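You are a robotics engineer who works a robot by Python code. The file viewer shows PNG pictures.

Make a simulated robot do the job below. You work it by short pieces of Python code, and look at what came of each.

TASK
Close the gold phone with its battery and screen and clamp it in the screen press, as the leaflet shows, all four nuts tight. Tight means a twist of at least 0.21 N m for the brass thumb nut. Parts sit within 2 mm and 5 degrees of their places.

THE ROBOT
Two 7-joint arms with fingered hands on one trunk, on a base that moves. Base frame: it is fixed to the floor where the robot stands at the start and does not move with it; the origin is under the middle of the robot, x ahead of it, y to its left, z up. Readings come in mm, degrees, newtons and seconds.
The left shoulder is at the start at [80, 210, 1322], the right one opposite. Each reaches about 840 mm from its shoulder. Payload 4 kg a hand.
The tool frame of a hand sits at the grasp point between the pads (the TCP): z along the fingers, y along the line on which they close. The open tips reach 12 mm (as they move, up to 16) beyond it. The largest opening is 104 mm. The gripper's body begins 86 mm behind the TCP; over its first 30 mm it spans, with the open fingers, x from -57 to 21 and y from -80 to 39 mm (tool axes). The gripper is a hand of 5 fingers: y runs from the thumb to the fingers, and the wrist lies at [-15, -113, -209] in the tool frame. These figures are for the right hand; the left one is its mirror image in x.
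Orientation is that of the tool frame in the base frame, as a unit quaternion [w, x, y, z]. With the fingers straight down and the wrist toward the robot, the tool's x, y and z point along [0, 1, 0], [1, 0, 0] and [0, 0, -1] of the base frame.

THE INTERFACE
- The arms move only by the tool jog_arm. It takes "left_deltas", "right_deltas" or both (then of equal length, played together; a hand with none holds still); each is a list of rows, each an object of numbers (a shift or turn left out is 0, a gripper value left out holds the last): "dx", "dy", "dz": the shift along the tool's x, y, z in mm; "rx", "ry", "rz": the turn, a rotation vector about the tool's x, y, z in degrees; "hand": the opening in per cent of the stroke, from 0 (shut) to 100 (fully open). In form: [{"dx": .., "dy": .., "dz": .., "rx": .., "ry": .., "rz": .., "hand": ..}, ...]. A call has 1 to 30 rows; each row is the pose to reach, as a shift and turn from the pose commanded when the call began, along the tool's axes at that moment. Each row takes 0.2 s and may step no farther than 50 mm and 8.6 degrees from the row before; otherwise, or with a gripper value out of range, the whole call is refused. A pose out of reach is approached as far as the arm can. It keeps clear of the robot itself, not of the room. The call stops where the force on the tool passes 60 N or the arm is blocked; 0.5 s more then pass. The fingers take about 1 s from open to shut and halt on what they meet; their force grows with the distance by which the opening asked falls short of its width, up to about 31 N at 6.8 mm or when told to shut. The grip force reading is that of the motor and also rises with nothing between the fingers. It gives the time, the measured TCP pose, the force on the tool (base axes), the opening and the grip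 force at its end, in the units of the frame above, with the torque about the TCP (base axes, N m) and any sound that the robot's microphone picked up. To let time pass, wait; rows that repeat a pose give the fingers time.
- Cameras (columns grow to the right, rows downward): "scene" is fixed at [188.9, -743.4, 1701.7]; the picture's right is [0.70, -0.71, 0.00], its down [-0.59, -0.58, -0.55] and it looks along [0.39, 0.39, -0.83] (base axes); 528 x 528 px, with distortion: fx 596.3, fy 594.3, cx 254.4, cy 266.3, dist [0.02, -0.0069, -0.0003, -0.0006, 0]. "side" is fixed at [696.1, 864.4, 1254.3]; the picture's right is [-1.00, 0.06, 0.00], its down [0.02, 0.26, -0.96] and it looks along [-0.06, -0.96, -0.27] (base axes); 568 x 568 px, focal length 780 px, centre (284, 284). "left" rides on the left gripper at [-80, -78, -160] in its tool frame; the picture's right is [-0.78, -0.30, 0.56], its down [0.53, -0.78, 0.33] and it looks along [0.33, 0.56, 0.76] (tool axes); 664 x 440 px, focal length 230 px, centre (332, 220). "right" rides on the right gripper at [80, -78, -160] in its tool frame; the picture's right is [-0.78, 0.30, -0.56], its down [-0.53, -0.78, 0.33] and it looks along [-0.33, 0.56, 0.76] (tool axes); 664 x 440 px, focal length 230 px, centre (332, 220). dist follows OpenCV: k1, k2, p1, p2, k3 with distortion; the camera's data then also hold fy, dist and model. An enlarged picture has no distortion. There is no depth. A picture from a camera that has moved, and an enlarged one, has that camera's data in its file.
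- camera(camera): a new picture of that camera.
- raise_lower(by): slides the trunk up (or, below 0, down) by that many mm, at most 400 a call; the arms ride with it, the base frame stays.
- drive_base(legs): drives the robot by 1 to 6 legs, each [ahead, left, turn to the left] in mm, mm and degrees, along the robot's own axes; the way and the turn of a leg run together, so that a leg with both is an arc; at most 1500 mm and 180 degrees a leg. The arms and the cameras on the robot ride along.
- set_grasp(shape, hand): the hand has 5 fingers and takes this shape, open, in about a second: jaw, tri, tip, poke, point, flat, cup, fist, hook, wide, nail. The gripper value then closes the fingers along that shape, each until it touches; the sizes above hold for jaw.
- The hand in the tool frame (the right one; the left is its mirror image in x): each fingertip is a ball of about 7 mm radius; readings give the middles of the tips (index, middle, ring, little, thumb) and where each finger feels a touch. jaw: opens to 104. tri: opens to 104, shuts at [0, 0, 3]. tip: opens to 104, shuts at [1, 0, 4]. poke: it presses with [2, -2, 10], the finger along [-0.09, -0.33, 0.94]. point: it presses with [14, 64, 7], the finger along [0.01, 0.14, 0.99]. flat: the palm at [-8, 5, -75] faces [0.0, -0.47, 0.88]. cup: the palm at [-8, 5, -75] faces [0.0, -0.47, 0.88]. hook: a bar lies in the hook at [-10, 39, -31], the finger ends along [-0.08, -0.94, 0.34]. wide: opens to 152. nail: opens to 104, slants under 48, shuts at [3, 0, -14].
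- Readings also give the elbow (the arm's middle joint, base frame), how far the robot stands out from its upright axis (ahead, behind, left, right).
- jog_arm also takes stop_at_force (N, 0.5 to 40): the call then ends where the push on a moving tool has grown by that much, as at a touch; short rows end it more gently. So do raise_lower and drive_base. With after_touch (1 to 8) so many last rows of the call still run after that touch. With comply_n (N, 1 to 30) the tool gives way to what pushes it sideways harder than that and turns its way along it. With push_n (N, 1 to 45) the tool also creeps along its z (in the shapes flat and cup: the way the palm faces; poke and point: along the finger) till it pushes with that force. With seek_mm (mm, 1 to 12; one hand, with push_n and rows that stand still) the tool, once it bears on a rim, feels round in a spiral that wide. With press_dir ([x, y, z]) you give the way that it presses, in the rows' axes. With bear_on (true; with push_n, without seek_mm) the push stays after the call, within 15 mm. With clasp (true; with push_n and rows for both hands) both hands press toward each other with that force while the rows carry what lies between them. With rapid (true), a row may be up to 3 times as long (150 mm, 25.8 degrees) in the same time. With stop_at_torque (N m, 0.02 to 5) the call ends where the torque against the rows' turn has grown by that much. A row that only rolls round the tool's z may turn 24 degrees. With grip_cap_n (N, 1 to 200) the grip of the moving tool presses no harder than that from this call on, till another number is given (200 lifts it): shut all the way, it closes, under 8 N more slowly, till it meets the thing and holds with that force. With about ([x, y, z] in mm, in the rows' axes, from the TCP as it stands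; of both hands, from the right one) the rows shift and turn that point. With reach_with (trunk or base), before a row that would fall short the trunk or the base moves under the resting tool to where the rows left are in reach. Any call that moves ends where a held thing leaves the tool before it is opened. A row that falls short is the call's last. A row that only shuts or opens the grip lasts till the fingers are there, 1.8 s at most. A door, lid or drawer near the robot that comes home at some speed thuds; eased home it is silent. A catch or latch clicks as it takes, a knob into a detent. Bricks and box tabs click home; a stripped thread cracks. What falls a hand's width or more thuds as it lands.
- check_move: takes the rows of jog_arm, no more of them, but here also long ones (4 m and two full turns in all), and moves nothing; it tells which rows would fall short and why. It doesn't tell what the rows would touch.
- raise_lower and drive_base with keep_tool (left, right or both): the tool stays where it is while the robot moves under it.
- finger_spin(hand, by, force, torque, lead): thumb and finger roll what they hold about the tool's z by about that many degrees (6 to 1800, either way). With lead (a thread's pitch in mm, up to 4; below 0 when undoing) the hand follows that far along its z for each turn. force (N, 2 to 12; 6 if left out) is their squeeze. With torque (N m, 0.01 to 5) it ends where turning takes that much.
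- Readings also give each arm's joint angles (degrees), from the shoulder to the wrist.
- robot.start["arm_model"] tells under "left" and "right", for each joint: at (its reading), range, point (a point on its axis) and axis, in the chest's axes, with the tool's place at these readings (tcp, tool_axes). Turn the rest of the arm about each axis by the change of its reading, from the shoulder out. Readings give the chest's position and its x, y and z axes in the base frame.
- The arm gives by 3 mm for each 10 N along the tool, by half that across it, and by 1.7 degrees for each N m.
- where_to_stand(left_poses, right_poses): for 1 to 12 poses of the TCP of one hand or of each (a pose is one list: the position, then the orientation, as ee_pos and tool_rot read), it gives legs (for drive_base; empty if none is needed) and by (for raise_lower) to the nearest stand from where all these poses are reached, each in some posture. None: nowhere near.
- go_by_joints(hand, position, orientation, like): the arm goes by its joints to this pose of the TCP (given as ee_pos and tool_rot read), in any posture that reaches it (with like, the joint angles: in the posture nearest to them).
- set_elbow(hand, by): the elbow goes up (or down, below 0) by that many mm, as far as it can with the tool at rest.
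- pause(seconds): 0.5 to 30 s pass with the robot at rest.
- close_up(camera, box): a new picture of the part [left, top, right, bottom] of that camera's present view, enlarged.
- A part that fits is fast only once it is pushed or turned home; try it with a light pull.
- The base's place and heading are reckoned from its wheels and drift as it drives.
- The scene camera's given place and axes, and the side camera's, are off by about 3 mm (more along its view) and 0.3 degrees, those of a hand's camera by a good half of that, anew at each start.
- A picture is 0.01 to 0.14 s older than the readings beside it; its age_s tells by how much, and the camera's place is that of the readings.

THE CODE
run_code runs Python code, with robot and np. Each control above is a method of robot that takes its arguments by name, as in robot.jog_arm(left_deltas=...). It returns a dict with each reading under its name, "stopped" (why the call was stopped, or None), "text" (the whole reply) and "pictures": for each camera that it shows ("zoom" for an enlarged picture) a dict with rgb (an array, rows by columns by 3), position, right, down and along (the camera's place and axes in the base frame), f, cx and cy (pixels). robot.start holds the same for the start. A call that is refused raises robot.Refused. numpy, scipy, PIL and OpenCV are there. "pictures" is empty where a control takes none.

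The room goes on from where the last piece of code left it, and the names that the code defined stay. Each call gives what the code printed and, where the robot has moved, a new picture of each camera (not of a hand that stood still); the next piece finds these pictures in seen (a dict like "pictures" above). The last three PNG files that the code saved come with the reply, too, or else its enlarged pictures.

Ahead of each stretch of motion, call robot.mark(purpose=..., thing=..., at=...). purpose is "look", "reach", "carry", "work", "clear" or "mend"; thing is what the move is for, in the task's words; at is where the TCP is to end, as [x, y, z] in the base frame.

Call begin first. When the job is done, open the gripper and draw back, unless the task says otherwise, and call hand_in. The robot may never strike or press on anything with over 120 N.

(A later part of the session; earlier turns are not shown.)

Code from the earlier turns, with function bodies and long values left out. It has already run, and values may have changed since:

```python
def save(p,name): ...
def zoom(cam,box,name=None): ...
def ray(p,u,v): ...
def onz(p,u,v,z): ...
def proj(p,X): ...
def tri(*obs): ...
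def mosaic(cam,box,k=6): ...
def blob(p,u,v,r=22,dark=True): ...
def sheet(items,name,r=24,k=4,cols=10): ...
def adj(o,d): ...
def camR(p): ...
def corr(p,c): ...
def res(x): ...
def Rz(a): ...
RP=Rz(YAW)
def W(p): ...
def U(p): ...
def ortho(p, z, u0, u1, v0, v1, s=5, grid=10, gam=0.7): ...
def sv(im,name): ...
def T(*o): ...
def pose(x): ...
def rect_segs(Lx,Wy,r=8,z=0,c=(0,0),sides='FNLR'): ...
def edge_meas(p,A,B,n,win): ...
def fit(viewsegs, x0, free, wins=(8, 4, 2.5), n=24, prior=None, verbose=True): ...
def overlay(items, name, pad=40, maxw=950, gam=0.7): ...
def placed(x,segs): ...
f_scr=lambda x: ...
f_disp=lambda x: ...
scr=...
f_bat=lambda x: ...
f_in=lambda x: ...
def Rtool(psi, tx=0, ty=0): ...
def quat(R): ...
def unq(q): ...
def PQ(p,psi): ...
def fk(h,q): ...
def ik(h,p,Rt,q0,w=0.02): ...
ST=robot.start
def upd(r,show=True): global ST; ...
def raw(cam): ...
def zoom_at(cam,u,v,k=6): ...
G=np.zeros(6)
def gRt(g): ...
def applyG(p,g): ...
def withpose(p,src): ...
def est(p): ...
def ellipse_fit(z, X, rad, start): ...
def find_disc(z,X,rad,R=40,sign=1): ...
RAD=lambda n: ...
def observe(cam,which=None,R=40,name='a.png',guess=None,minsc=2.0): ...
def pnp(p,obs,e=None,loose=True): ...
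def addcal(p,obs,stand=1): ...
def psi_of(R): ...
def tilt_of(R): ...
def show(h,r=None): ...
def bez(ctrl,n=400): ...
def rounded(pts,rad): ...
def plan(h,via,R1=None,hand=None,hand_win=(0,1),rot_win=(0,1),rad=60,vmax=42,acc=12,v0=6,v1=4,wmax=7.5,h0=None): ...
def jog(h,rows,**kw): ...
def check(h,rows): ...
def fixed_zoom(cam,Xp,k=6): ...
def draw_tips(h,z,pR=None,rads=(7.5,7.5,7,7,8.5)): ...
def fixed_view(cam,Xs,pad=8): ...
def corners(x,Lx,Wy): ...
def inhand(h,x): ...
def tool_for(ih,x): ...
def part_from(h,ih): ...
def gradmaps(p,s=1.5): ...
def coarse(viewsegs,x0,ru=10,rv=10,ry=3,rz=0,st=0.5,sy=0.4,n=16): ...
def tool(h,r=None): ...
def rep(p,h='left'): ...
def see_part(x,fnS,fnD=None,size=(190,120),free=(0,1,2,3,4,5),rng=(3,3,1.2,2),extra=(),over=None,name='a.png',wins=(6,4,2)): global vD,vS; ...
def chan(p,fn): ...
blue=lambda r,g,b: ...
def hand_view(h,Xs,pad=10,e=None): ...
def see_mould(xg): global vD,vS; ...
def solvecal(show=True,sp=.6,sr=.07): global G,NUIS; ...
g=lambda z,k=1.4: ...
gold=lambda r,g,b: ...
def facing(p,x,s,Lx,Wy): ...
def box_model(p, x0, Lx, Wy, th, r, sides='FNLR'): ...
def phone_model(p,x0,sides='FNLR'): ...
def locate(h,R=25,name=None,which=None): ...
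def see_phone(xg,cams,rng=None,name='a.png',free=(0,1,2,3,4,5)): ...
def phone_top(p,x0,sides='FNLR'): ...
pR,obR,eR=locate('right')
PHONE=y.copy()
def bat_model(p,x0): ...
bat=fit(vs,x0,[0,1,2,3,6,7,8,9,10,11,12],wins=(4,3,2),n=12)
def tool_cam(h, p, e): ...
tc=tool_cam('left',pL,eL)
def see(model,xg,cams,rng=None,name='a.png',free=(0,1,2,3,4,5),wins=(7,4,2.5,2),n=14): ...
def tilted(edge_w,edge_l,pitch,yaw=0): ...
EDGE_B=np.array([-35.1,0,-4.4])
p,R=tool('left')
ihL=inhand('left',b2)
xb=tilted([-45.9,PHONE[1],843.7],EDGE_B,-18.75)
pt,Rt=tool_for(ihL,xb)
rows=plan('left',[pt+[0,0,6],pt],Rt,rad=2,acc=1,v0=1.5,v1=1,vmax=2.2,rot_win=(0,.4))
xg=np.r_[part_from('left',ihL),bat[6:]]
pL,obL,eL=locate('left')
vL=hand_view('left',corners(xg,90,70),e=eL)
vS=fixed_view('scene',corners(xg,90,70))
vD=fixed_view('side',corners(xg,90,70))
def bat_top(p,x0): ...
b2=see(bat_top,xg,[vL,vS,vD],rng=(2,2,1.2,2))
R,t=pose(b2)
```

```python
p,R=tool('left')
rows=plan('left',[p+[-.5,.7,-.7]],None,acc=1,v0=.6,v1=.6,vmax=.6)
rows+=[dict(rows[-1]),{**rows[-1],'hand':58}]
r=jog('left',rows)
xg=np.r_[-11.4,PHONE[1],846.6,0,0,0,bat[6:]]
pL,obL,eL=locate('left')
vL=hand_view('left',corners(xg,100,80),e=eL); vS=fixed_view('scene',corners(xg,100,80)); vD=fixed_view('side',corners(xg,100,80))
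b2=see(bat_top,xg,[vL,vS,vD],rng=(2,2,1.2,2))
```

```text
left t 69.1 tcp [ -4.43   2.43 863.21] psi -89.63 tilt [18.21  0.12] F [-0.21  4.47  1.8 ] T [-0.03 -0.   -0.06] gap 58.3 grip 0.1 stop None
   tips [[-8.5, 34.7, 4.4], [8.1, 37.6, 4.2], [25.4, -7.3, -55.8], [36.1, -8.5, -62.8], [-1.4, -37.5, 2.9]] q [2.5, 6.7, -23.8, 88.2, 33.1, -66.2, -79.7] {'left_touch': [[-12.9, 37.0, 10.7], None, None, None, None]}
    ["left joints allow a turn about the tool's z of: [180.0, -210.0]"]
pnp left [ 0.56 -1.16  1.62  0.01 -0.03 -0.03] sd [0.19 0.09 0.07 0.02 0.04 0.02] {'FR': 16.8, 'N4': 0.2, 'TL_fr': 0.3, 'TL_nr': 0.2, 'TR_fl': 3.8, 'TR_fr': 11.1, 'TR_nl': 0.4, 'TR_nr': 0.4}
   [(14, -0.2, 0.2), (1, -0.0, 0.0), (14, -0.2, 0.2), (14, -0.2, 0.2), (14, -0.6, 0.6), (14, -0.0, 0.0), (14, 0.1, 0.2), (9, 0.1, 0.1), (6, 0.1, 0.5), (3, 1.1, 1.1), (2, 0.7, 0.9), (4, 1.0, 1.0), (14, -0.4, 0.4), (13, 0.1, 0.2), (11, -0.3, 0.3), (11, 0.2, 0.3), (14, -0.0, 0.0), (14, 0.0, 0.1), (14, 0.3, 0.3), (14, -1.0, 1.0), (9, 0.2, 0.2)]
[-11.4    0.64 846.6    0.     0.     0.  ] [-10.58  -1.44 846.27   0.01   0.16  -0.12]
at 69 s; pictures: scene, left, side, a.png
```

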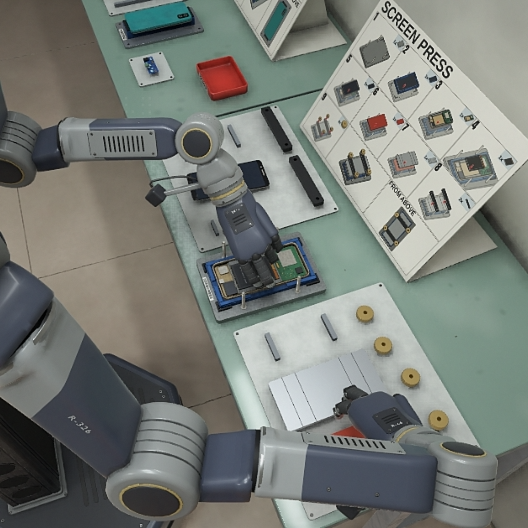

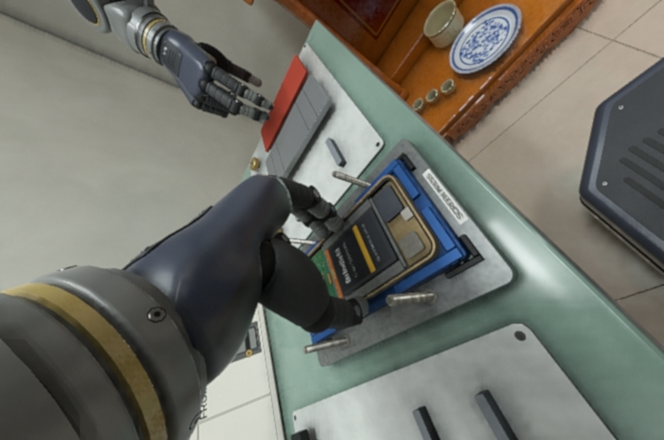

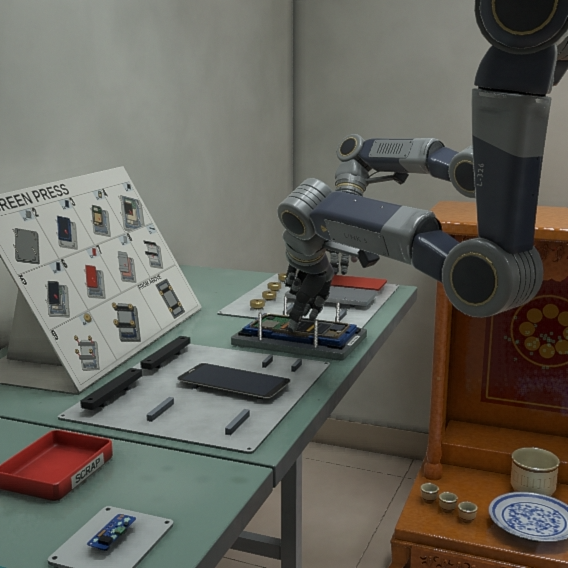

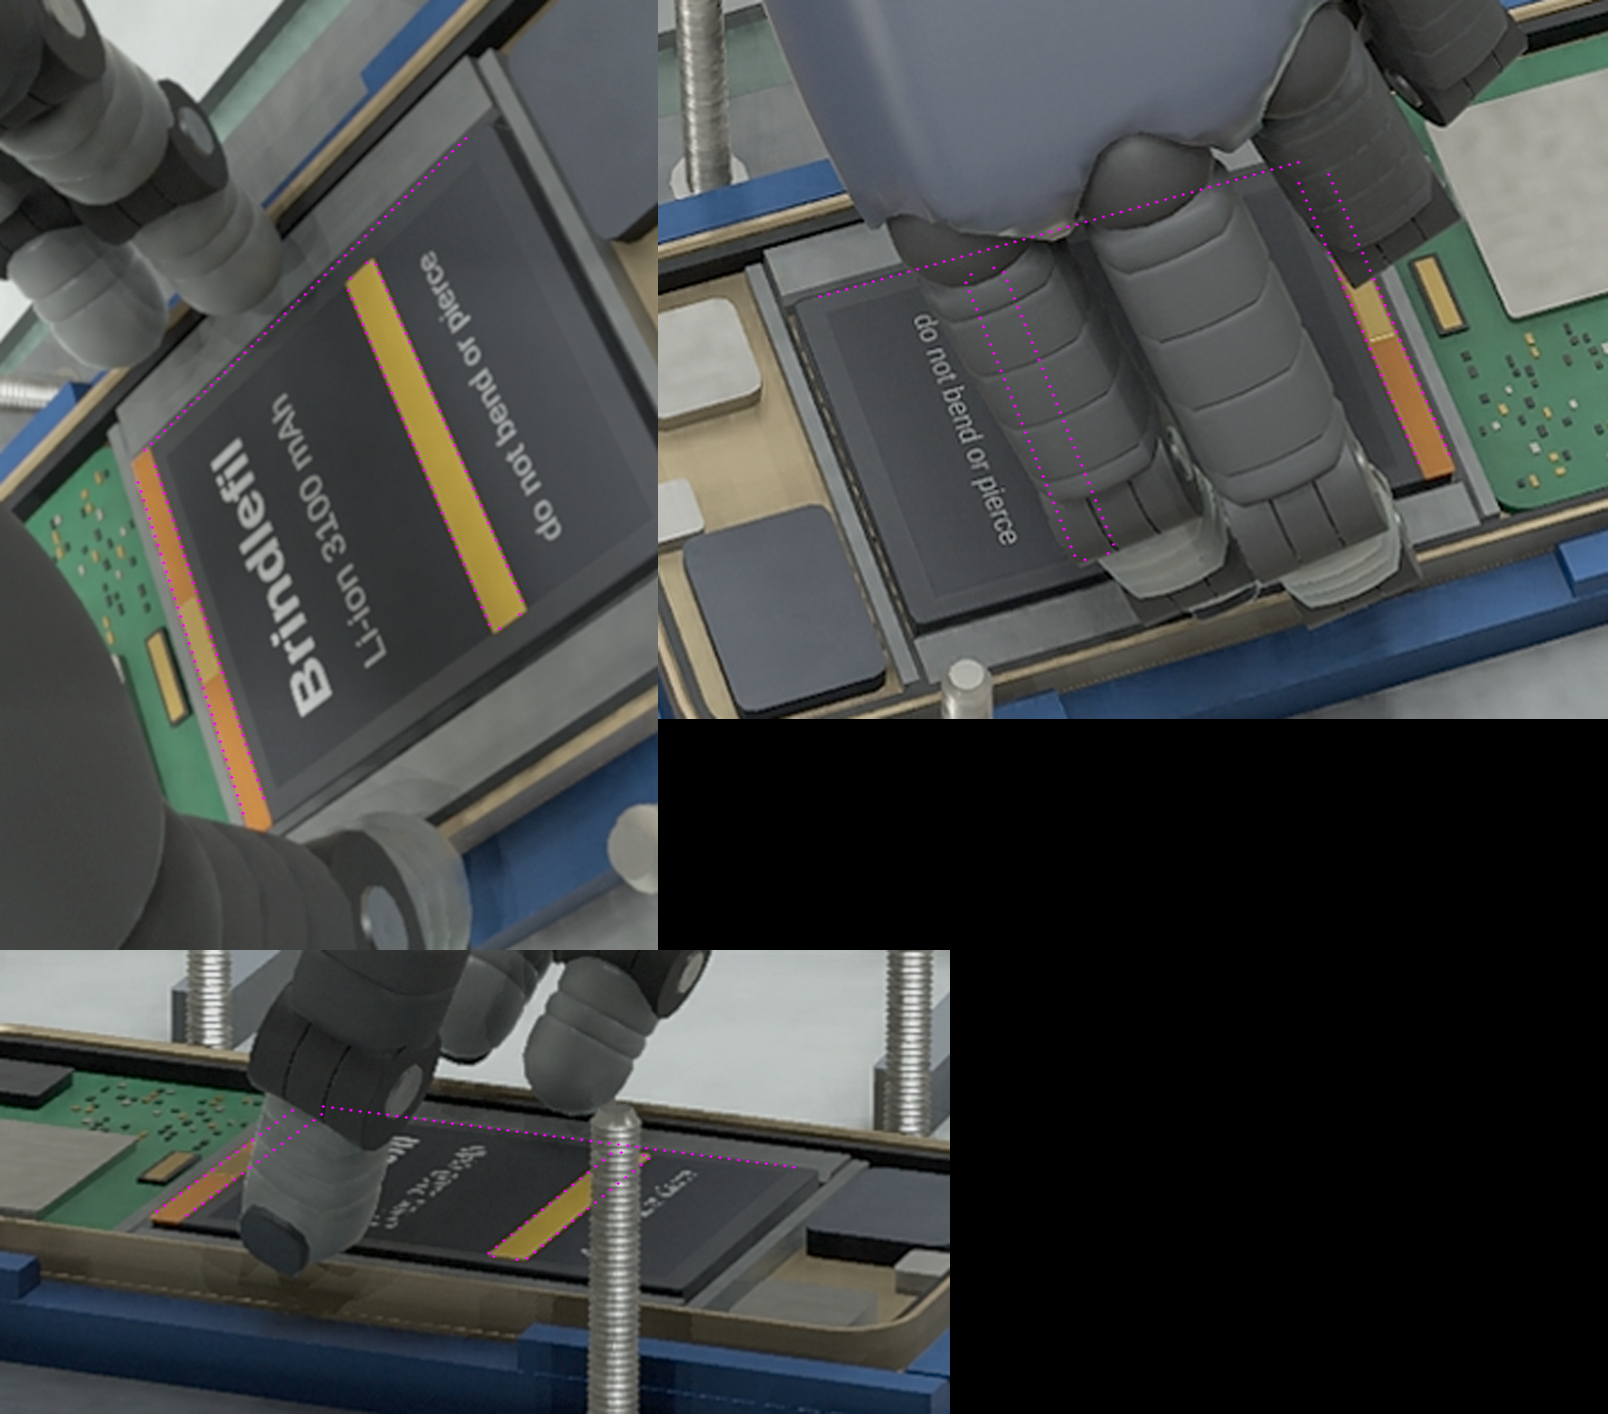

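```python
p,R=tool('left')
robot.mark(purpose='clear',thing='battery',at=rep([11.6,223.6,858]))
rows=plan('left',[p+[0,1.5,3],[p[0],p[1]+1.5,925],[11.6,223.6,925],[11.6,223.6,858]],Rtool(-93.5,tx=-.9),rad=[2,35,50],acc=6,v0=1,v1=3,hand=82,hand_win=(.3,.6),rot_win=(.12,.8))
r=jog('left',rows)
pL,obL,eL=locate('left')
vS=fixed_view('scene',corners(PHONE,190,120)); vD=fixed_view('side',corners(PHONE,190,120)); vL=hand_view('left',corners(PHONE,170,90),e=eL); vR=hand_view('right',corners(PHONE,170,90),e=eR)
xg=PHONE.copy(); xg[1]-=1.8
y=see(phone_top,xg,[vS,vD,vL,vR],rng=(1.5,1.5,.8,0),wins=(4,3,2),n=24,name='c.png')
b2=see(bat_top,b2,[vS,vD,vL,vR],wins=(4,3,2),name='c.png')
sv(ortho(vS,845.05,-95,95,-55,55,s=9,grid=5),'c.png')
```

```text
left t 72.3 tcp [ 10.33 223.77 854.61] psi -93.05 tilt [-0.15 -0.97] F [-0.27  0.31 -0.8 ] T [ 0.03  0.   -0.02] gap 86.1 grip 0.1 stop None
   tips [[-9.4, 49.7, 3.7], [8.4, 50.1, 3.5], [25.4, -7.3, -55.8], [36.7, -8.0, -62.8], [-0.1, -51.3, 3.0]] q [25.3, 23.9, -11.3, 67.1, 41.3, -101.2, -103.9] {}
    ["left joints allow a turn about the tool's z of: [100.0, -290.0]"]
pnp left [ 0.39  0.41 -0.21  0.   -0.04 -0.02] sd [0.11 0.13 0.08 0.02 0.02 0.01] {'B1b': 0.2, 'FL': 0.5, 'FR': 0.2, 'N1': 0.2, 'N2': 0.1, 'N3': 0.0, 'N4': 0.1, 'NL': 0.4, 'NR': 0.2, 'TL_nr': 0.3, 'TR_fl': 0.0, 'TR_fr': 0.1, 'TR_nl': 0.1, 'TR_nr': 0.1}
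   [(24, -0.9, 0.9), (24, -0.0, 0.1), (24, 0.1, 0.1), (24, -0.1, 0.1), (11, 0.9, 0.9), (23, 0.1, 0.1), (12, 1.5, 1.5), (23, 0.0, 0.1), (24, 0.1, 0.2), (20, 0.0, 0.1), (22, -0.7, 0.7), (18, 0.5, 0.6), (24, 0.1, 0.1), (24, 0.0, 0.0), (24, -0.1, 0.1), (17, 0.5, 0.5), 0, (5, 0.7, 0.7), (24, -0.5, 0.5), (24, 0.1, 0.1)]
[  0.21  -1.16 848.32  -0.02  -0.08  -0.02] [ -1.62  -0.57 848.1   -0.06  -0.5    0.03]
   [(14, -0.3, 0.3), (2, 0.8, 0.8), (14, 0.3, 0.3), (14, 0.2, 0.2), (14, 0.0, 0.0), (14, 0.5, 0.5), (14, -0.2, 0.2), (14, -0.1, 0.1), (13, 0.3, 0.4), (14, 0.0, 0.0), (12, -0.1, 0.1), (14, 0.0, 0.0), (14, -0.6, 0.9), (14, 0.3, 0.3), (14, -0.4, 0.4), (13, 0.2, 0.2), (14, -0.1, 0.1), (14, -0.2, 0.2), (14, 0.1, 0.1), (14, -0.8, 0.8), (14, 0.3, 0.3), (14, -0.3, 0.3), (13, 0.7, 0.7), (14, -0.1, 0.1), (14, -0.5, 0.5), (14, -0.2, 0.2), (14, -0.6, 0.6), (14, 0.5, 0.5)]
[-10.58  -1.44 846.27   0.01   0.16  -0.12] [-10.81  -1.08 846.52  -0.03   0.05  -0.06]
at 72 s; pictures: scene, left, side, c.png
```

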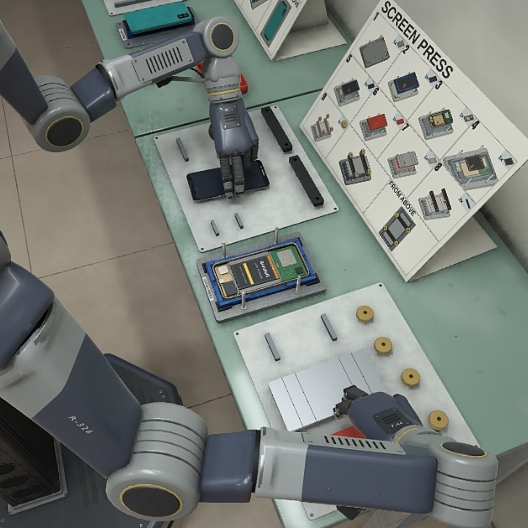

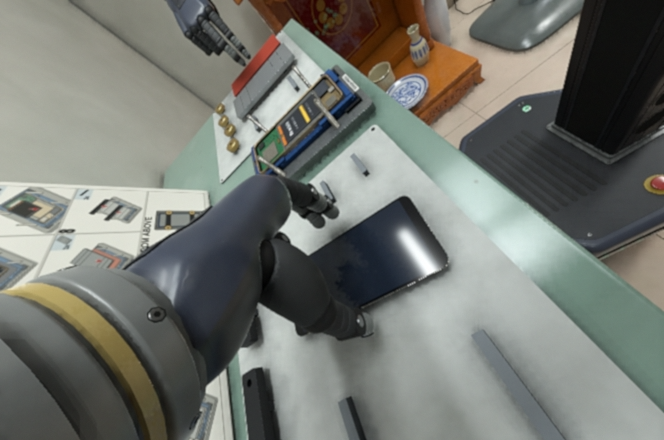

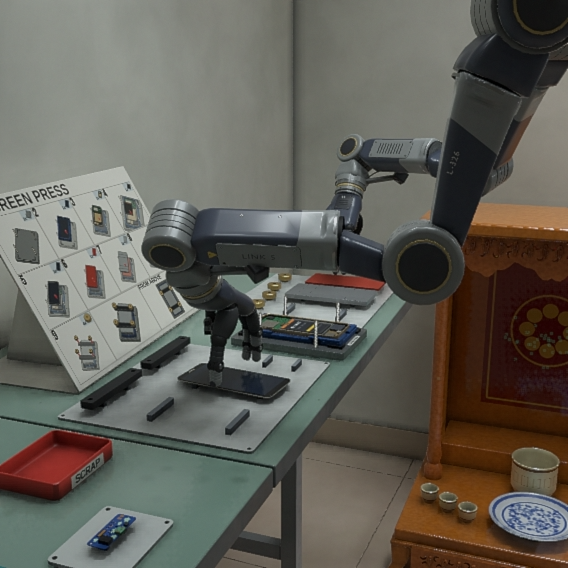

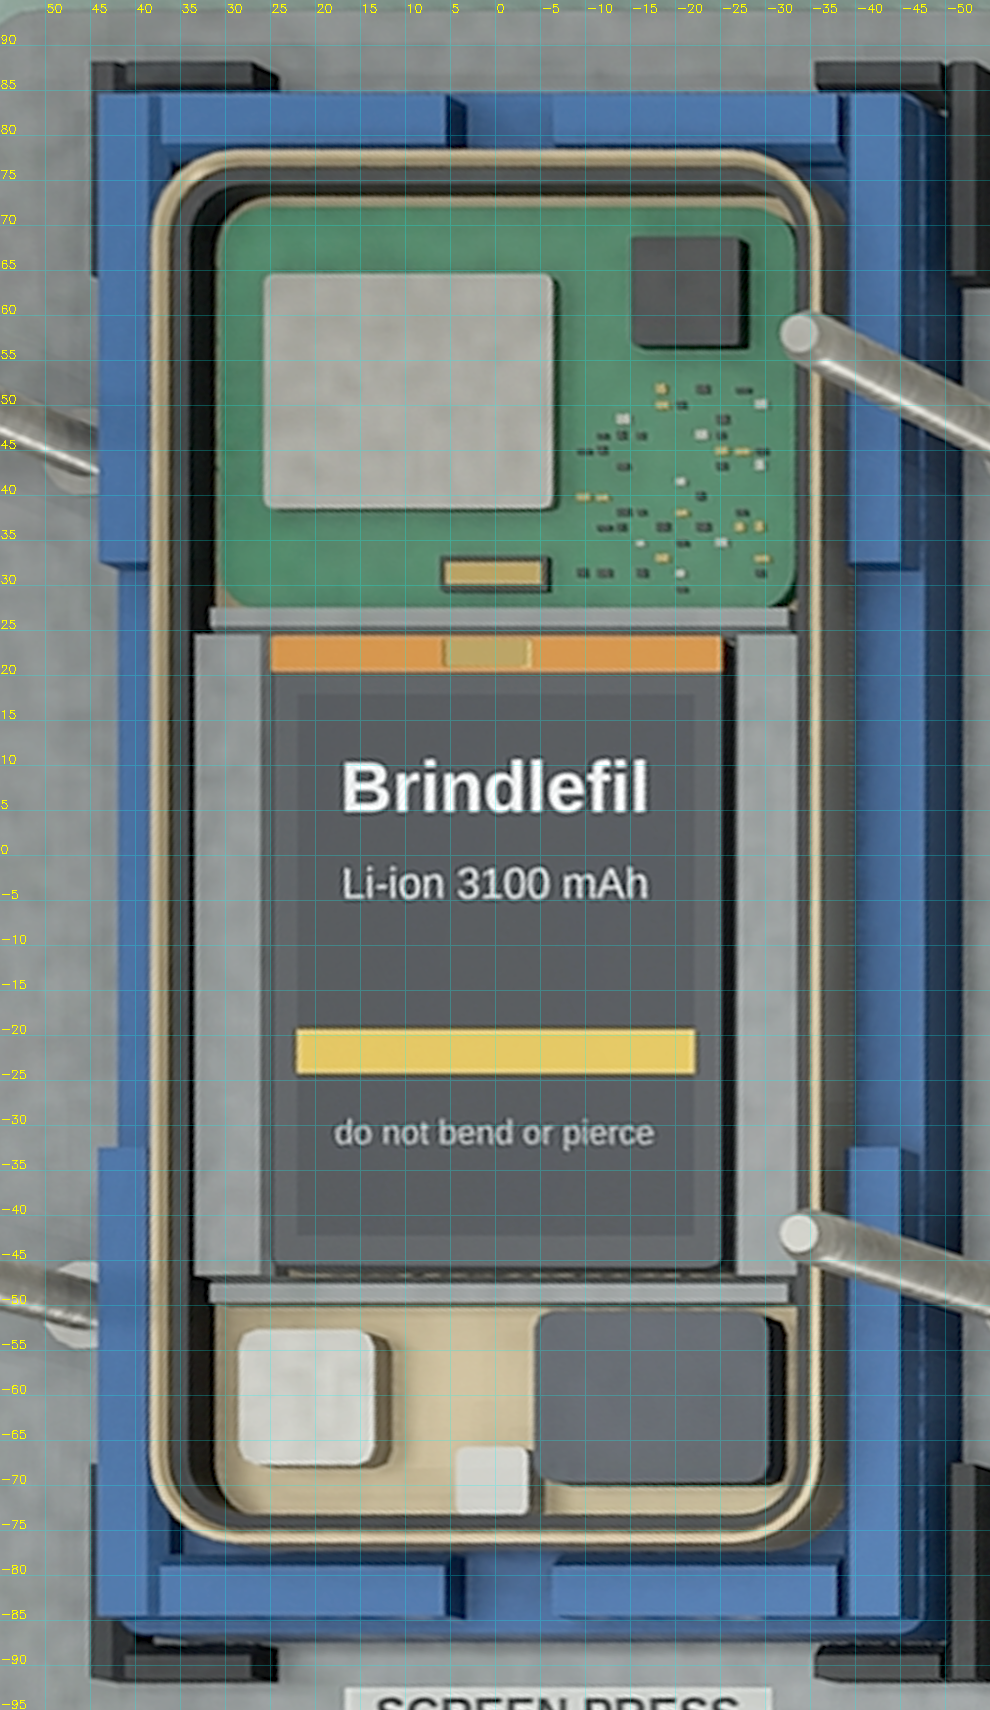

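```python
xg=PHONE.copy(); xg[1]=-0.9
PHONE=see(phone_top,xg,[vS,vD,vL,vR],wins=(2.5,2),n=24,name='c.png',free=(0,1,3)); addcal(pL,obL)
tc=tool_cam('left',pL,eL); print('tool by camera',tc[0],psi_of(tc[1]),tilt_of(tc[1]))
Rs,ts=pose(scr); gp=ts+Rs@[8,0,0]
robot.mark(purpose='reach',thing='screen',at=rep([gp[0],gp[1],836.4]))
rows=plan('left',[[gp[0],gp[1]+.3,846],[gp[0],gp[1]+.3,836.6]],Rtool(-93.5,tx=-.5),acc=2.5,v0=3,v1=1.5,rad=6,rot_win=(0,.6))
rows.append({**rows[-1]})
r=jog('left',rows)
pL,obL,eL=locate('left'); tc=tool_cam('left',pL,eL); print('tool by camera',tc[0],psi_of(tc[1]),tilt_of(tc[1]))
print([ (tc[0]+tc[1]@np.array(t)).round(1) for t in np.array(ST['left_fingertips'])[[0,1,4]]])
sv(draw_tips('left',fixed_zoom('side',tc[0]),tc,rads=(7,7,7,7,8)),'b.png')
```

```text
[(24, -0.2, 0.2), (24, 0.0, 0.1), (24, -0.1, 0.1), (24, -0.1, 0.1), (7, -0.0, 0.1), (23, 0.2, 0.2), (9, 0.2, 0.3), (24, 0.2, 0.2), (24, -0.5, 0.5), (24, -0.7, 0.7), (24, -0.4, 0.5), (24, 0.1, 0.2), (24, 0.0, 0.1), (24, 0.3, 0.3), (24, -0.6, 0.6), (24, -1.0, 1.0), (10, 0.9, 0.9), (24, 0.0, 0.1), (24, -0.1, 0.1), (24, 0.9, 0.9)]
[  0.21  -0.9  848.32  -0.02  -0.08  -0.02] [  0.24  -0.88 848.32  -0.03  -0.08  -0.02]
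tool by camera [  9.78 223.27 854.48] -93.02161365525808 [-0.14 -1.  ]
left t 73.6 tcp [ 21.28 222.81 839.21] psi -93.55 tilt [-0.13 -0.49] F [ 0.4  -0.14 -1.5 ] T [0.03 0.03 0.03] gap 86.1 grip 0.1 stop None
   tips [[-9.4, 49.7, 3.7], [8.4, 50.1, 3.5], [25.4, -7.3, -55.8], [36.7, -8.0, -62.8], [-0.1, -51.3, 3.0]] q [24.3, 25.5, -11.8, 61.8, 41.0, -97.9, -105.8] {}
    ["left joints allow a turn about the tool's z of: [90.0, -270.0]"]
pnp left [ 1.02  0.42 -0.51  0.08 -0.03  0.03] sd [0.12 0.13 0.08 0.02 0.02 0.01] {'B1b': 0.0, 'FL': 14.8, 'FR': 11.0, 'N1': 0.1, 'N2': 0.1, 'N3': 0.1, 'N4': 0.1, 'NL': 0.2, 'NR': 12.2, 'TL_nr': 0.3, 'TR_fl': 0.1, 'TR_fr': 0.1, 'TR_nl': 29.3, 'TR_nr': 0.2}
tool by camera [ 20.05 222.5  839.  ] -93.60976914557274 [-0.12 -0.56]
[array([  7.5, 173.5, 835.8]), array([ 25.3, 171.9, 836. ]), array([ 23.2, 273.7, 835.5])]
at 74 s; pictures: scene, left, side, c.png, b.png
```

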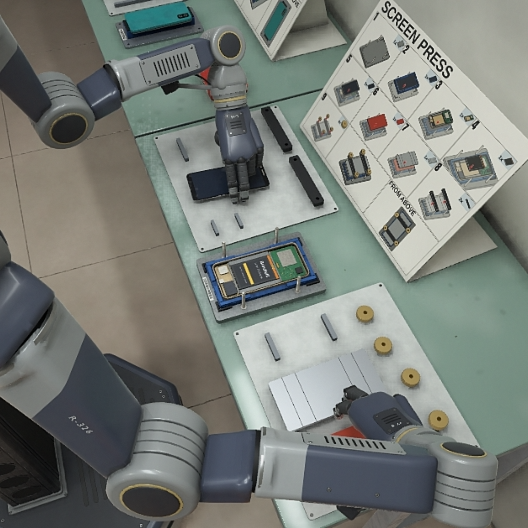

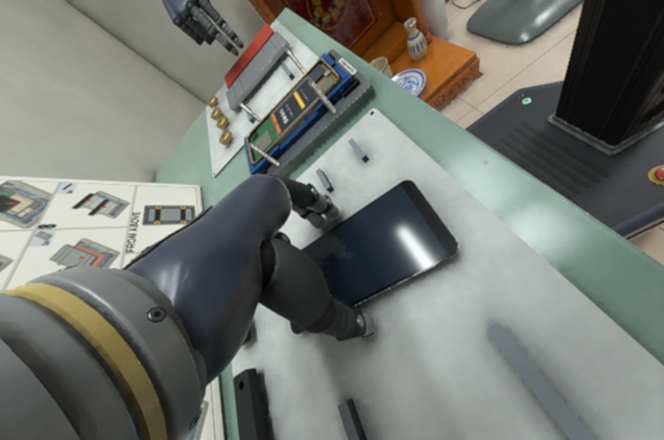

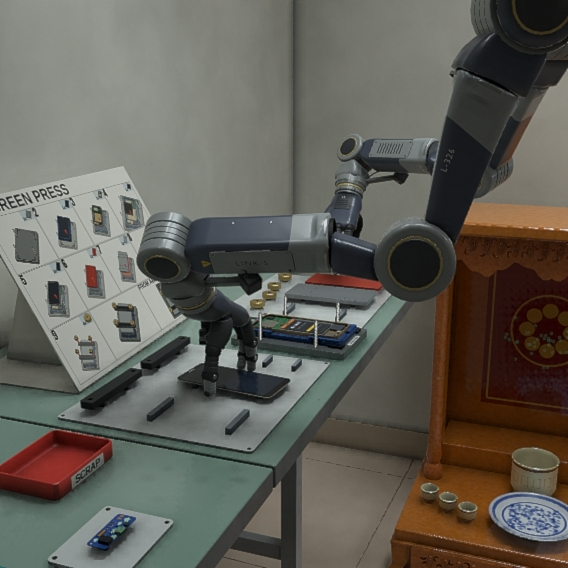

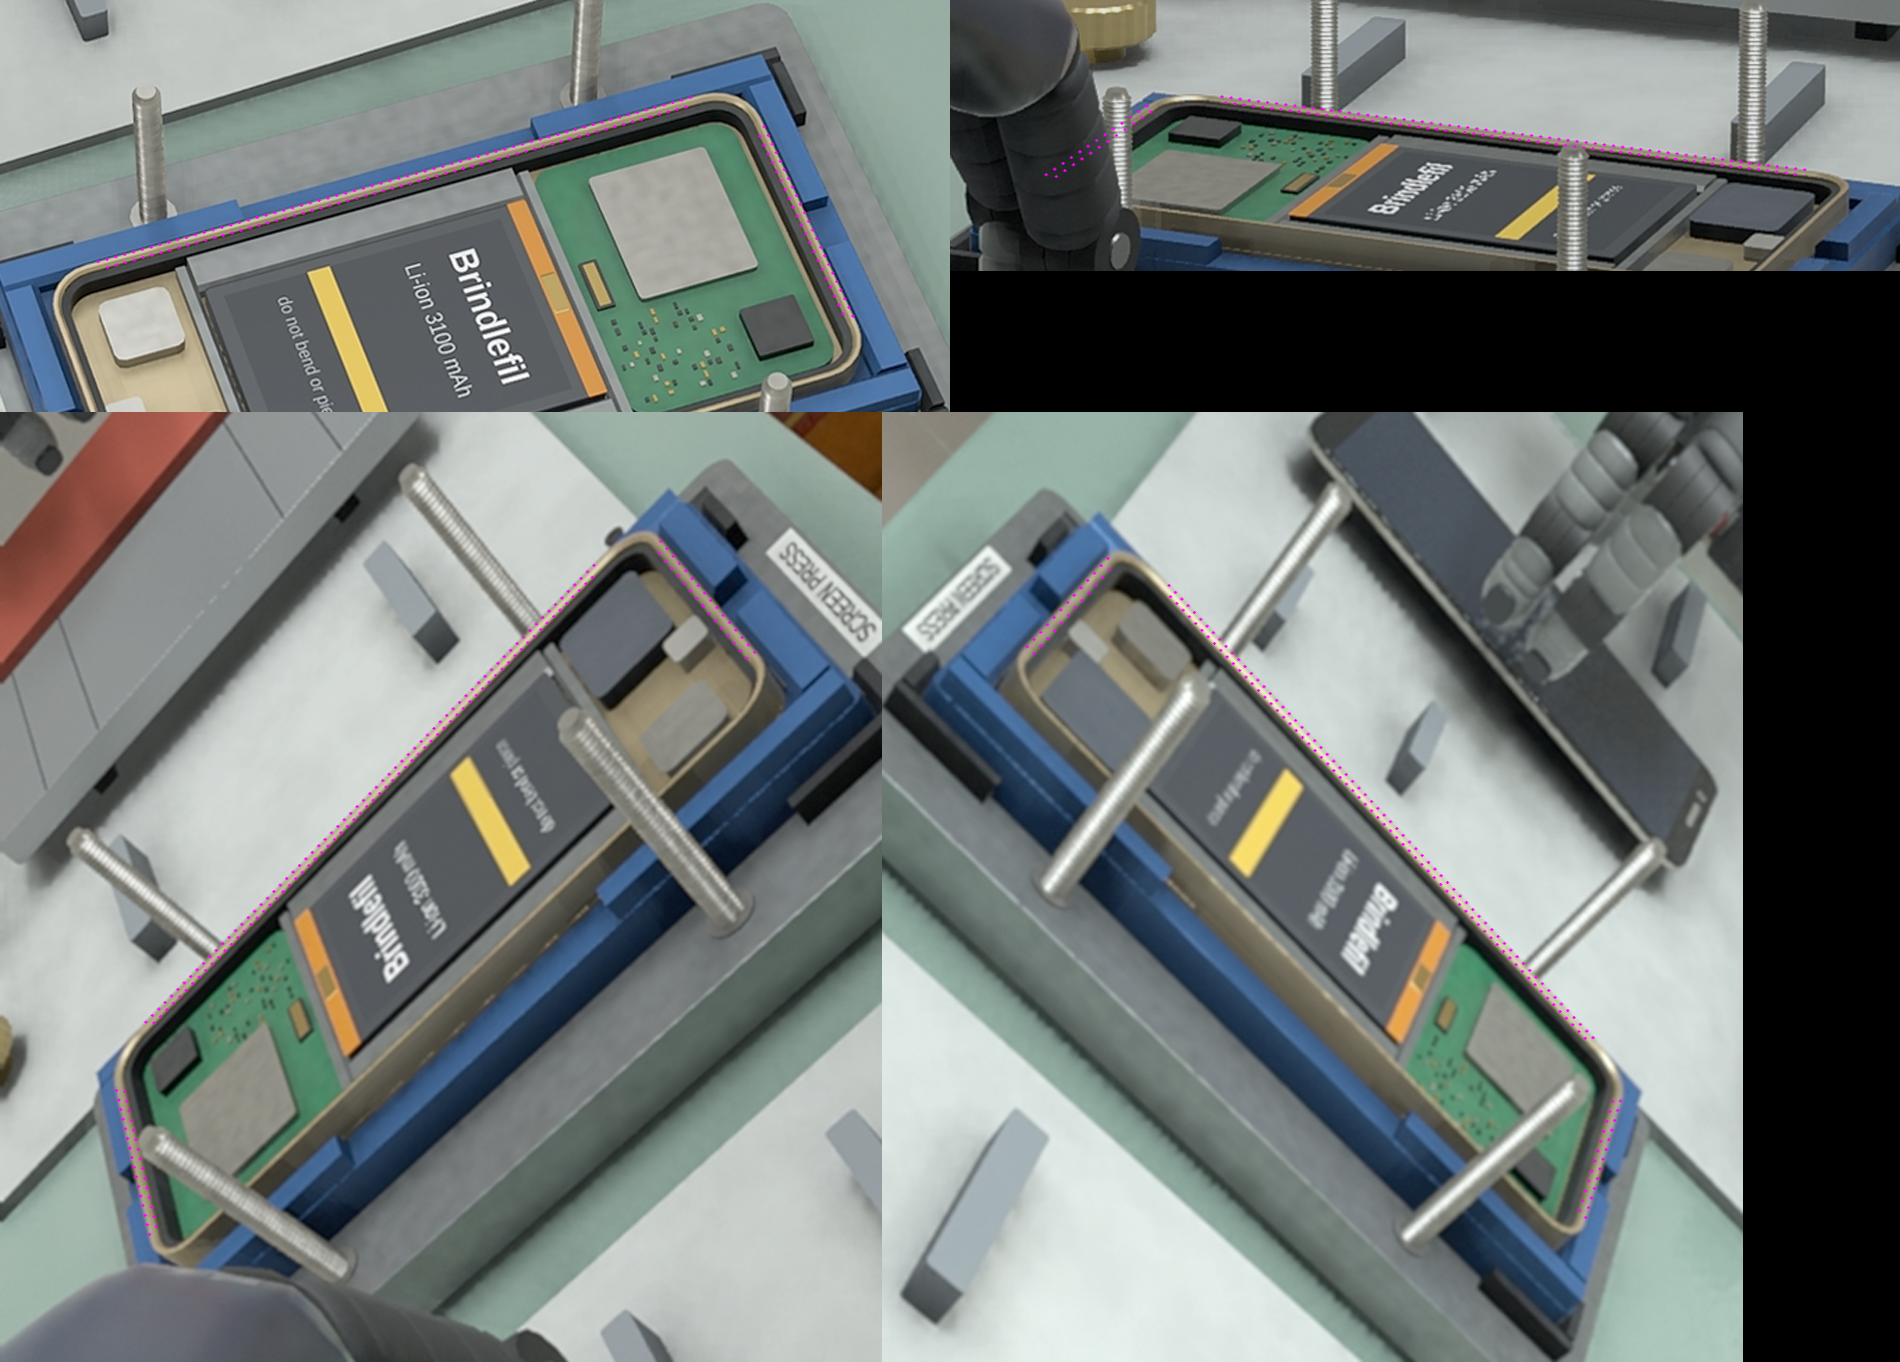

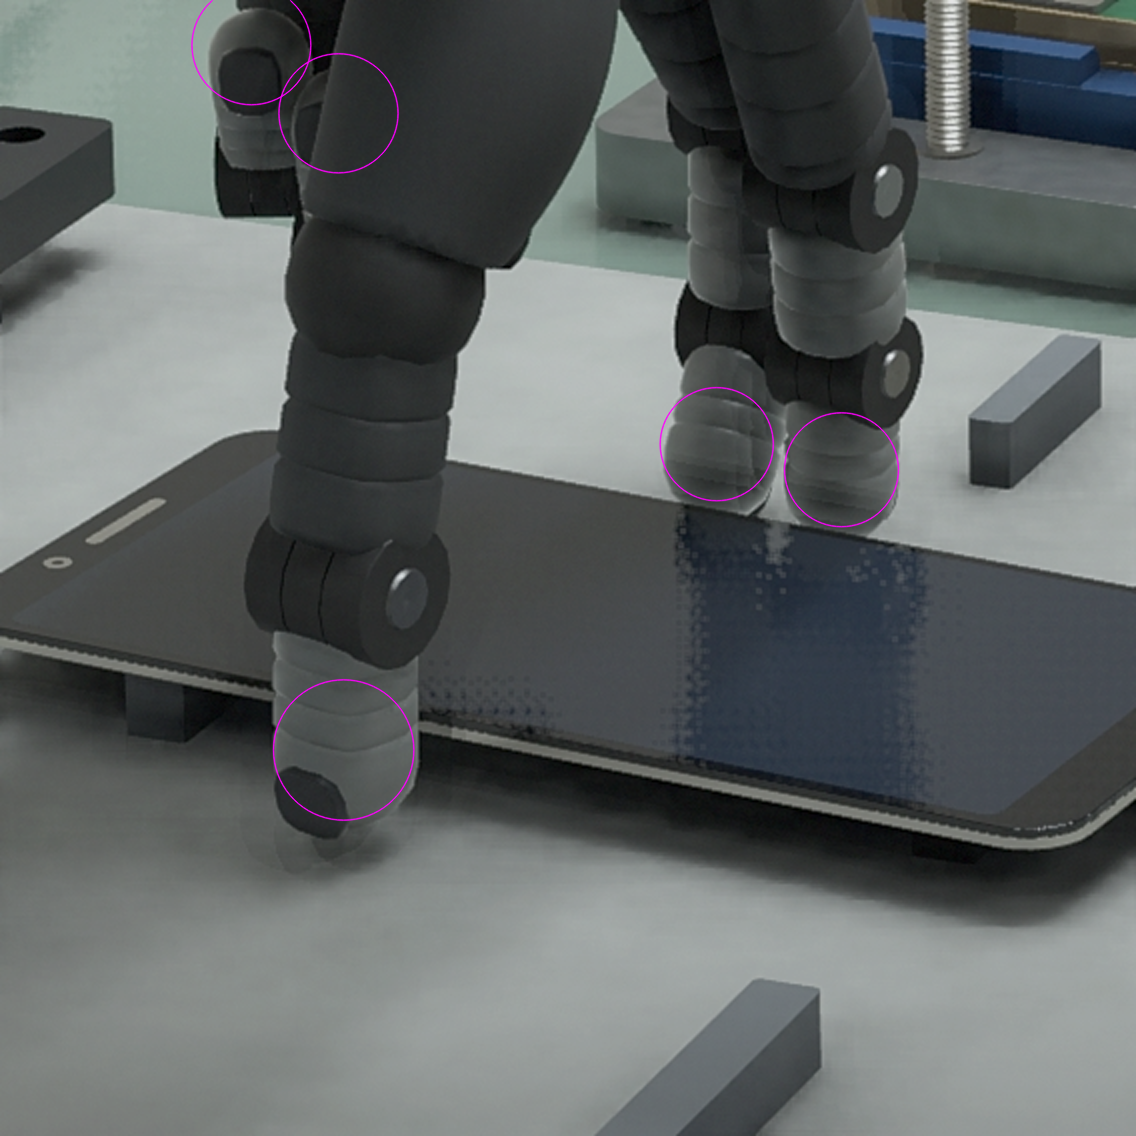

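```python
p,R=tool('left')
rows=plan('left',[p+[0,0.3,-2.3]],None,acc=1,v0=1,v1=.8,vmax=1)
rows+=[dict(rows[-1]),{**rows[-1],'hand':0}]
r=jog('left',rows,grip_cap_n=7)
pL,obL,eL=locate('left'); tc=tool_cam('left',pL,eL); print('tool by camera',tc[0],psi_of(tc[1]),tilt_of(tc[1]))
def scr_model(p,x0):
    f={s:facing(p,x0,s,150,70) for s in 'FNLR'}
    def fn(x):
        o=[rect_segs(x[6],x[7],9,z=0,sides=s)[0] for s in 'FNLR' if not f[s]]
        o+=rect_segs(x[8],x[9],4,c=(x[10],0))
        return o
    return fn
vL=hand_view('left',corners(scr,160,80),e=eL); vS=fixed_view('scene',corners(scr,160,80)); vD=fixed_view('side',corners(scr,160,80))
s2=see(scr_model,scr,[vL,vS,vD],rng=(1.5,1.5,1.2,0),n=24,wins=(4,2.5,2)); ihL=inhand('left',s2); print(ihL[0])
sv(draw_tips('left',fixed_zoom('side',tc[0]),tc,rads=(7,7,7,7,8)),'b.png')
```

```text
left t 75.7 tcp [ 20.92 222.19 836.51] psi -93.55 tilt [-0.13 -0.49] F [ 0.36 -0.72  0.2 ] T [-0.01  0.02 -0.01] gap 68.6 grip 7.2 stop None
   tips [[-8.9, 40.5, 3.4], [8.9, 42.6, 3.6], [25.4, -7.3, -55.8], [36.7, -8.0, -62.8], [0.3, -43.0, 3.2]] q [24.3, 25.5, -11.8, 61.4, 40.9, -97.6, -106.1] {'left_touch': [None, None, None, None, [-0.5, -36.5, 2.9]]}
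    ["left joints allow a turn about the tool's z of: [90.0, -270.0]"]
pnp left [1.31 0.1  0.25 0.01 0.01 0.06] sd [0.11 0.12 0.08 0.02 0.02 0.01] {'B1b': 0.0, 'FL': 16.5, 'FR': 12.0, 'N1': 0.2, 'N2': 0.1, 'N3': 0.1, 'N4': 0.2, 'NL': 0.2, 'NR': 12.4, 'TL_nr': 0.4, 'TR_fl': 0.1, 'TR_fr': 0.0, 'TR_nl': 28.6, 'TR_nr': 0.1}
tool by camera [ 19.54 221.55 835.55] -93.6063290942061 [-0.11 -0.47]
   [(2, 0.2, 0.2), (14, 1.2, 1.2), (20, -0.2, 0.2), 0, (24, -0.0, 0.1), (14, 0.3, 0.3), (20, -0.1, 0.1), (23, -0.5, 0.5), (18, -0.6, 0.6), (21, 0.1, 0.1), (24, -0.1, 0.1), (19, -0.3, 0.3), (23, 0.4, 0.4), (24, 0.2, 0.2), (23, 0.2, 0.3), (23, 0.1, 0.1), (24, -0.2, 0.2), (17, -0.1, 0.3), (4, 0.0, 0.0)]
[ 11.56 223.64 834.49  -3.5    0.     0.  ] [ 11.49 222.93 834.51  -3.82  -0.     0.03]
[-9.45 -0.17  2.01]
at 76 s; pictures: scene, left, side, a.png, b.png
```

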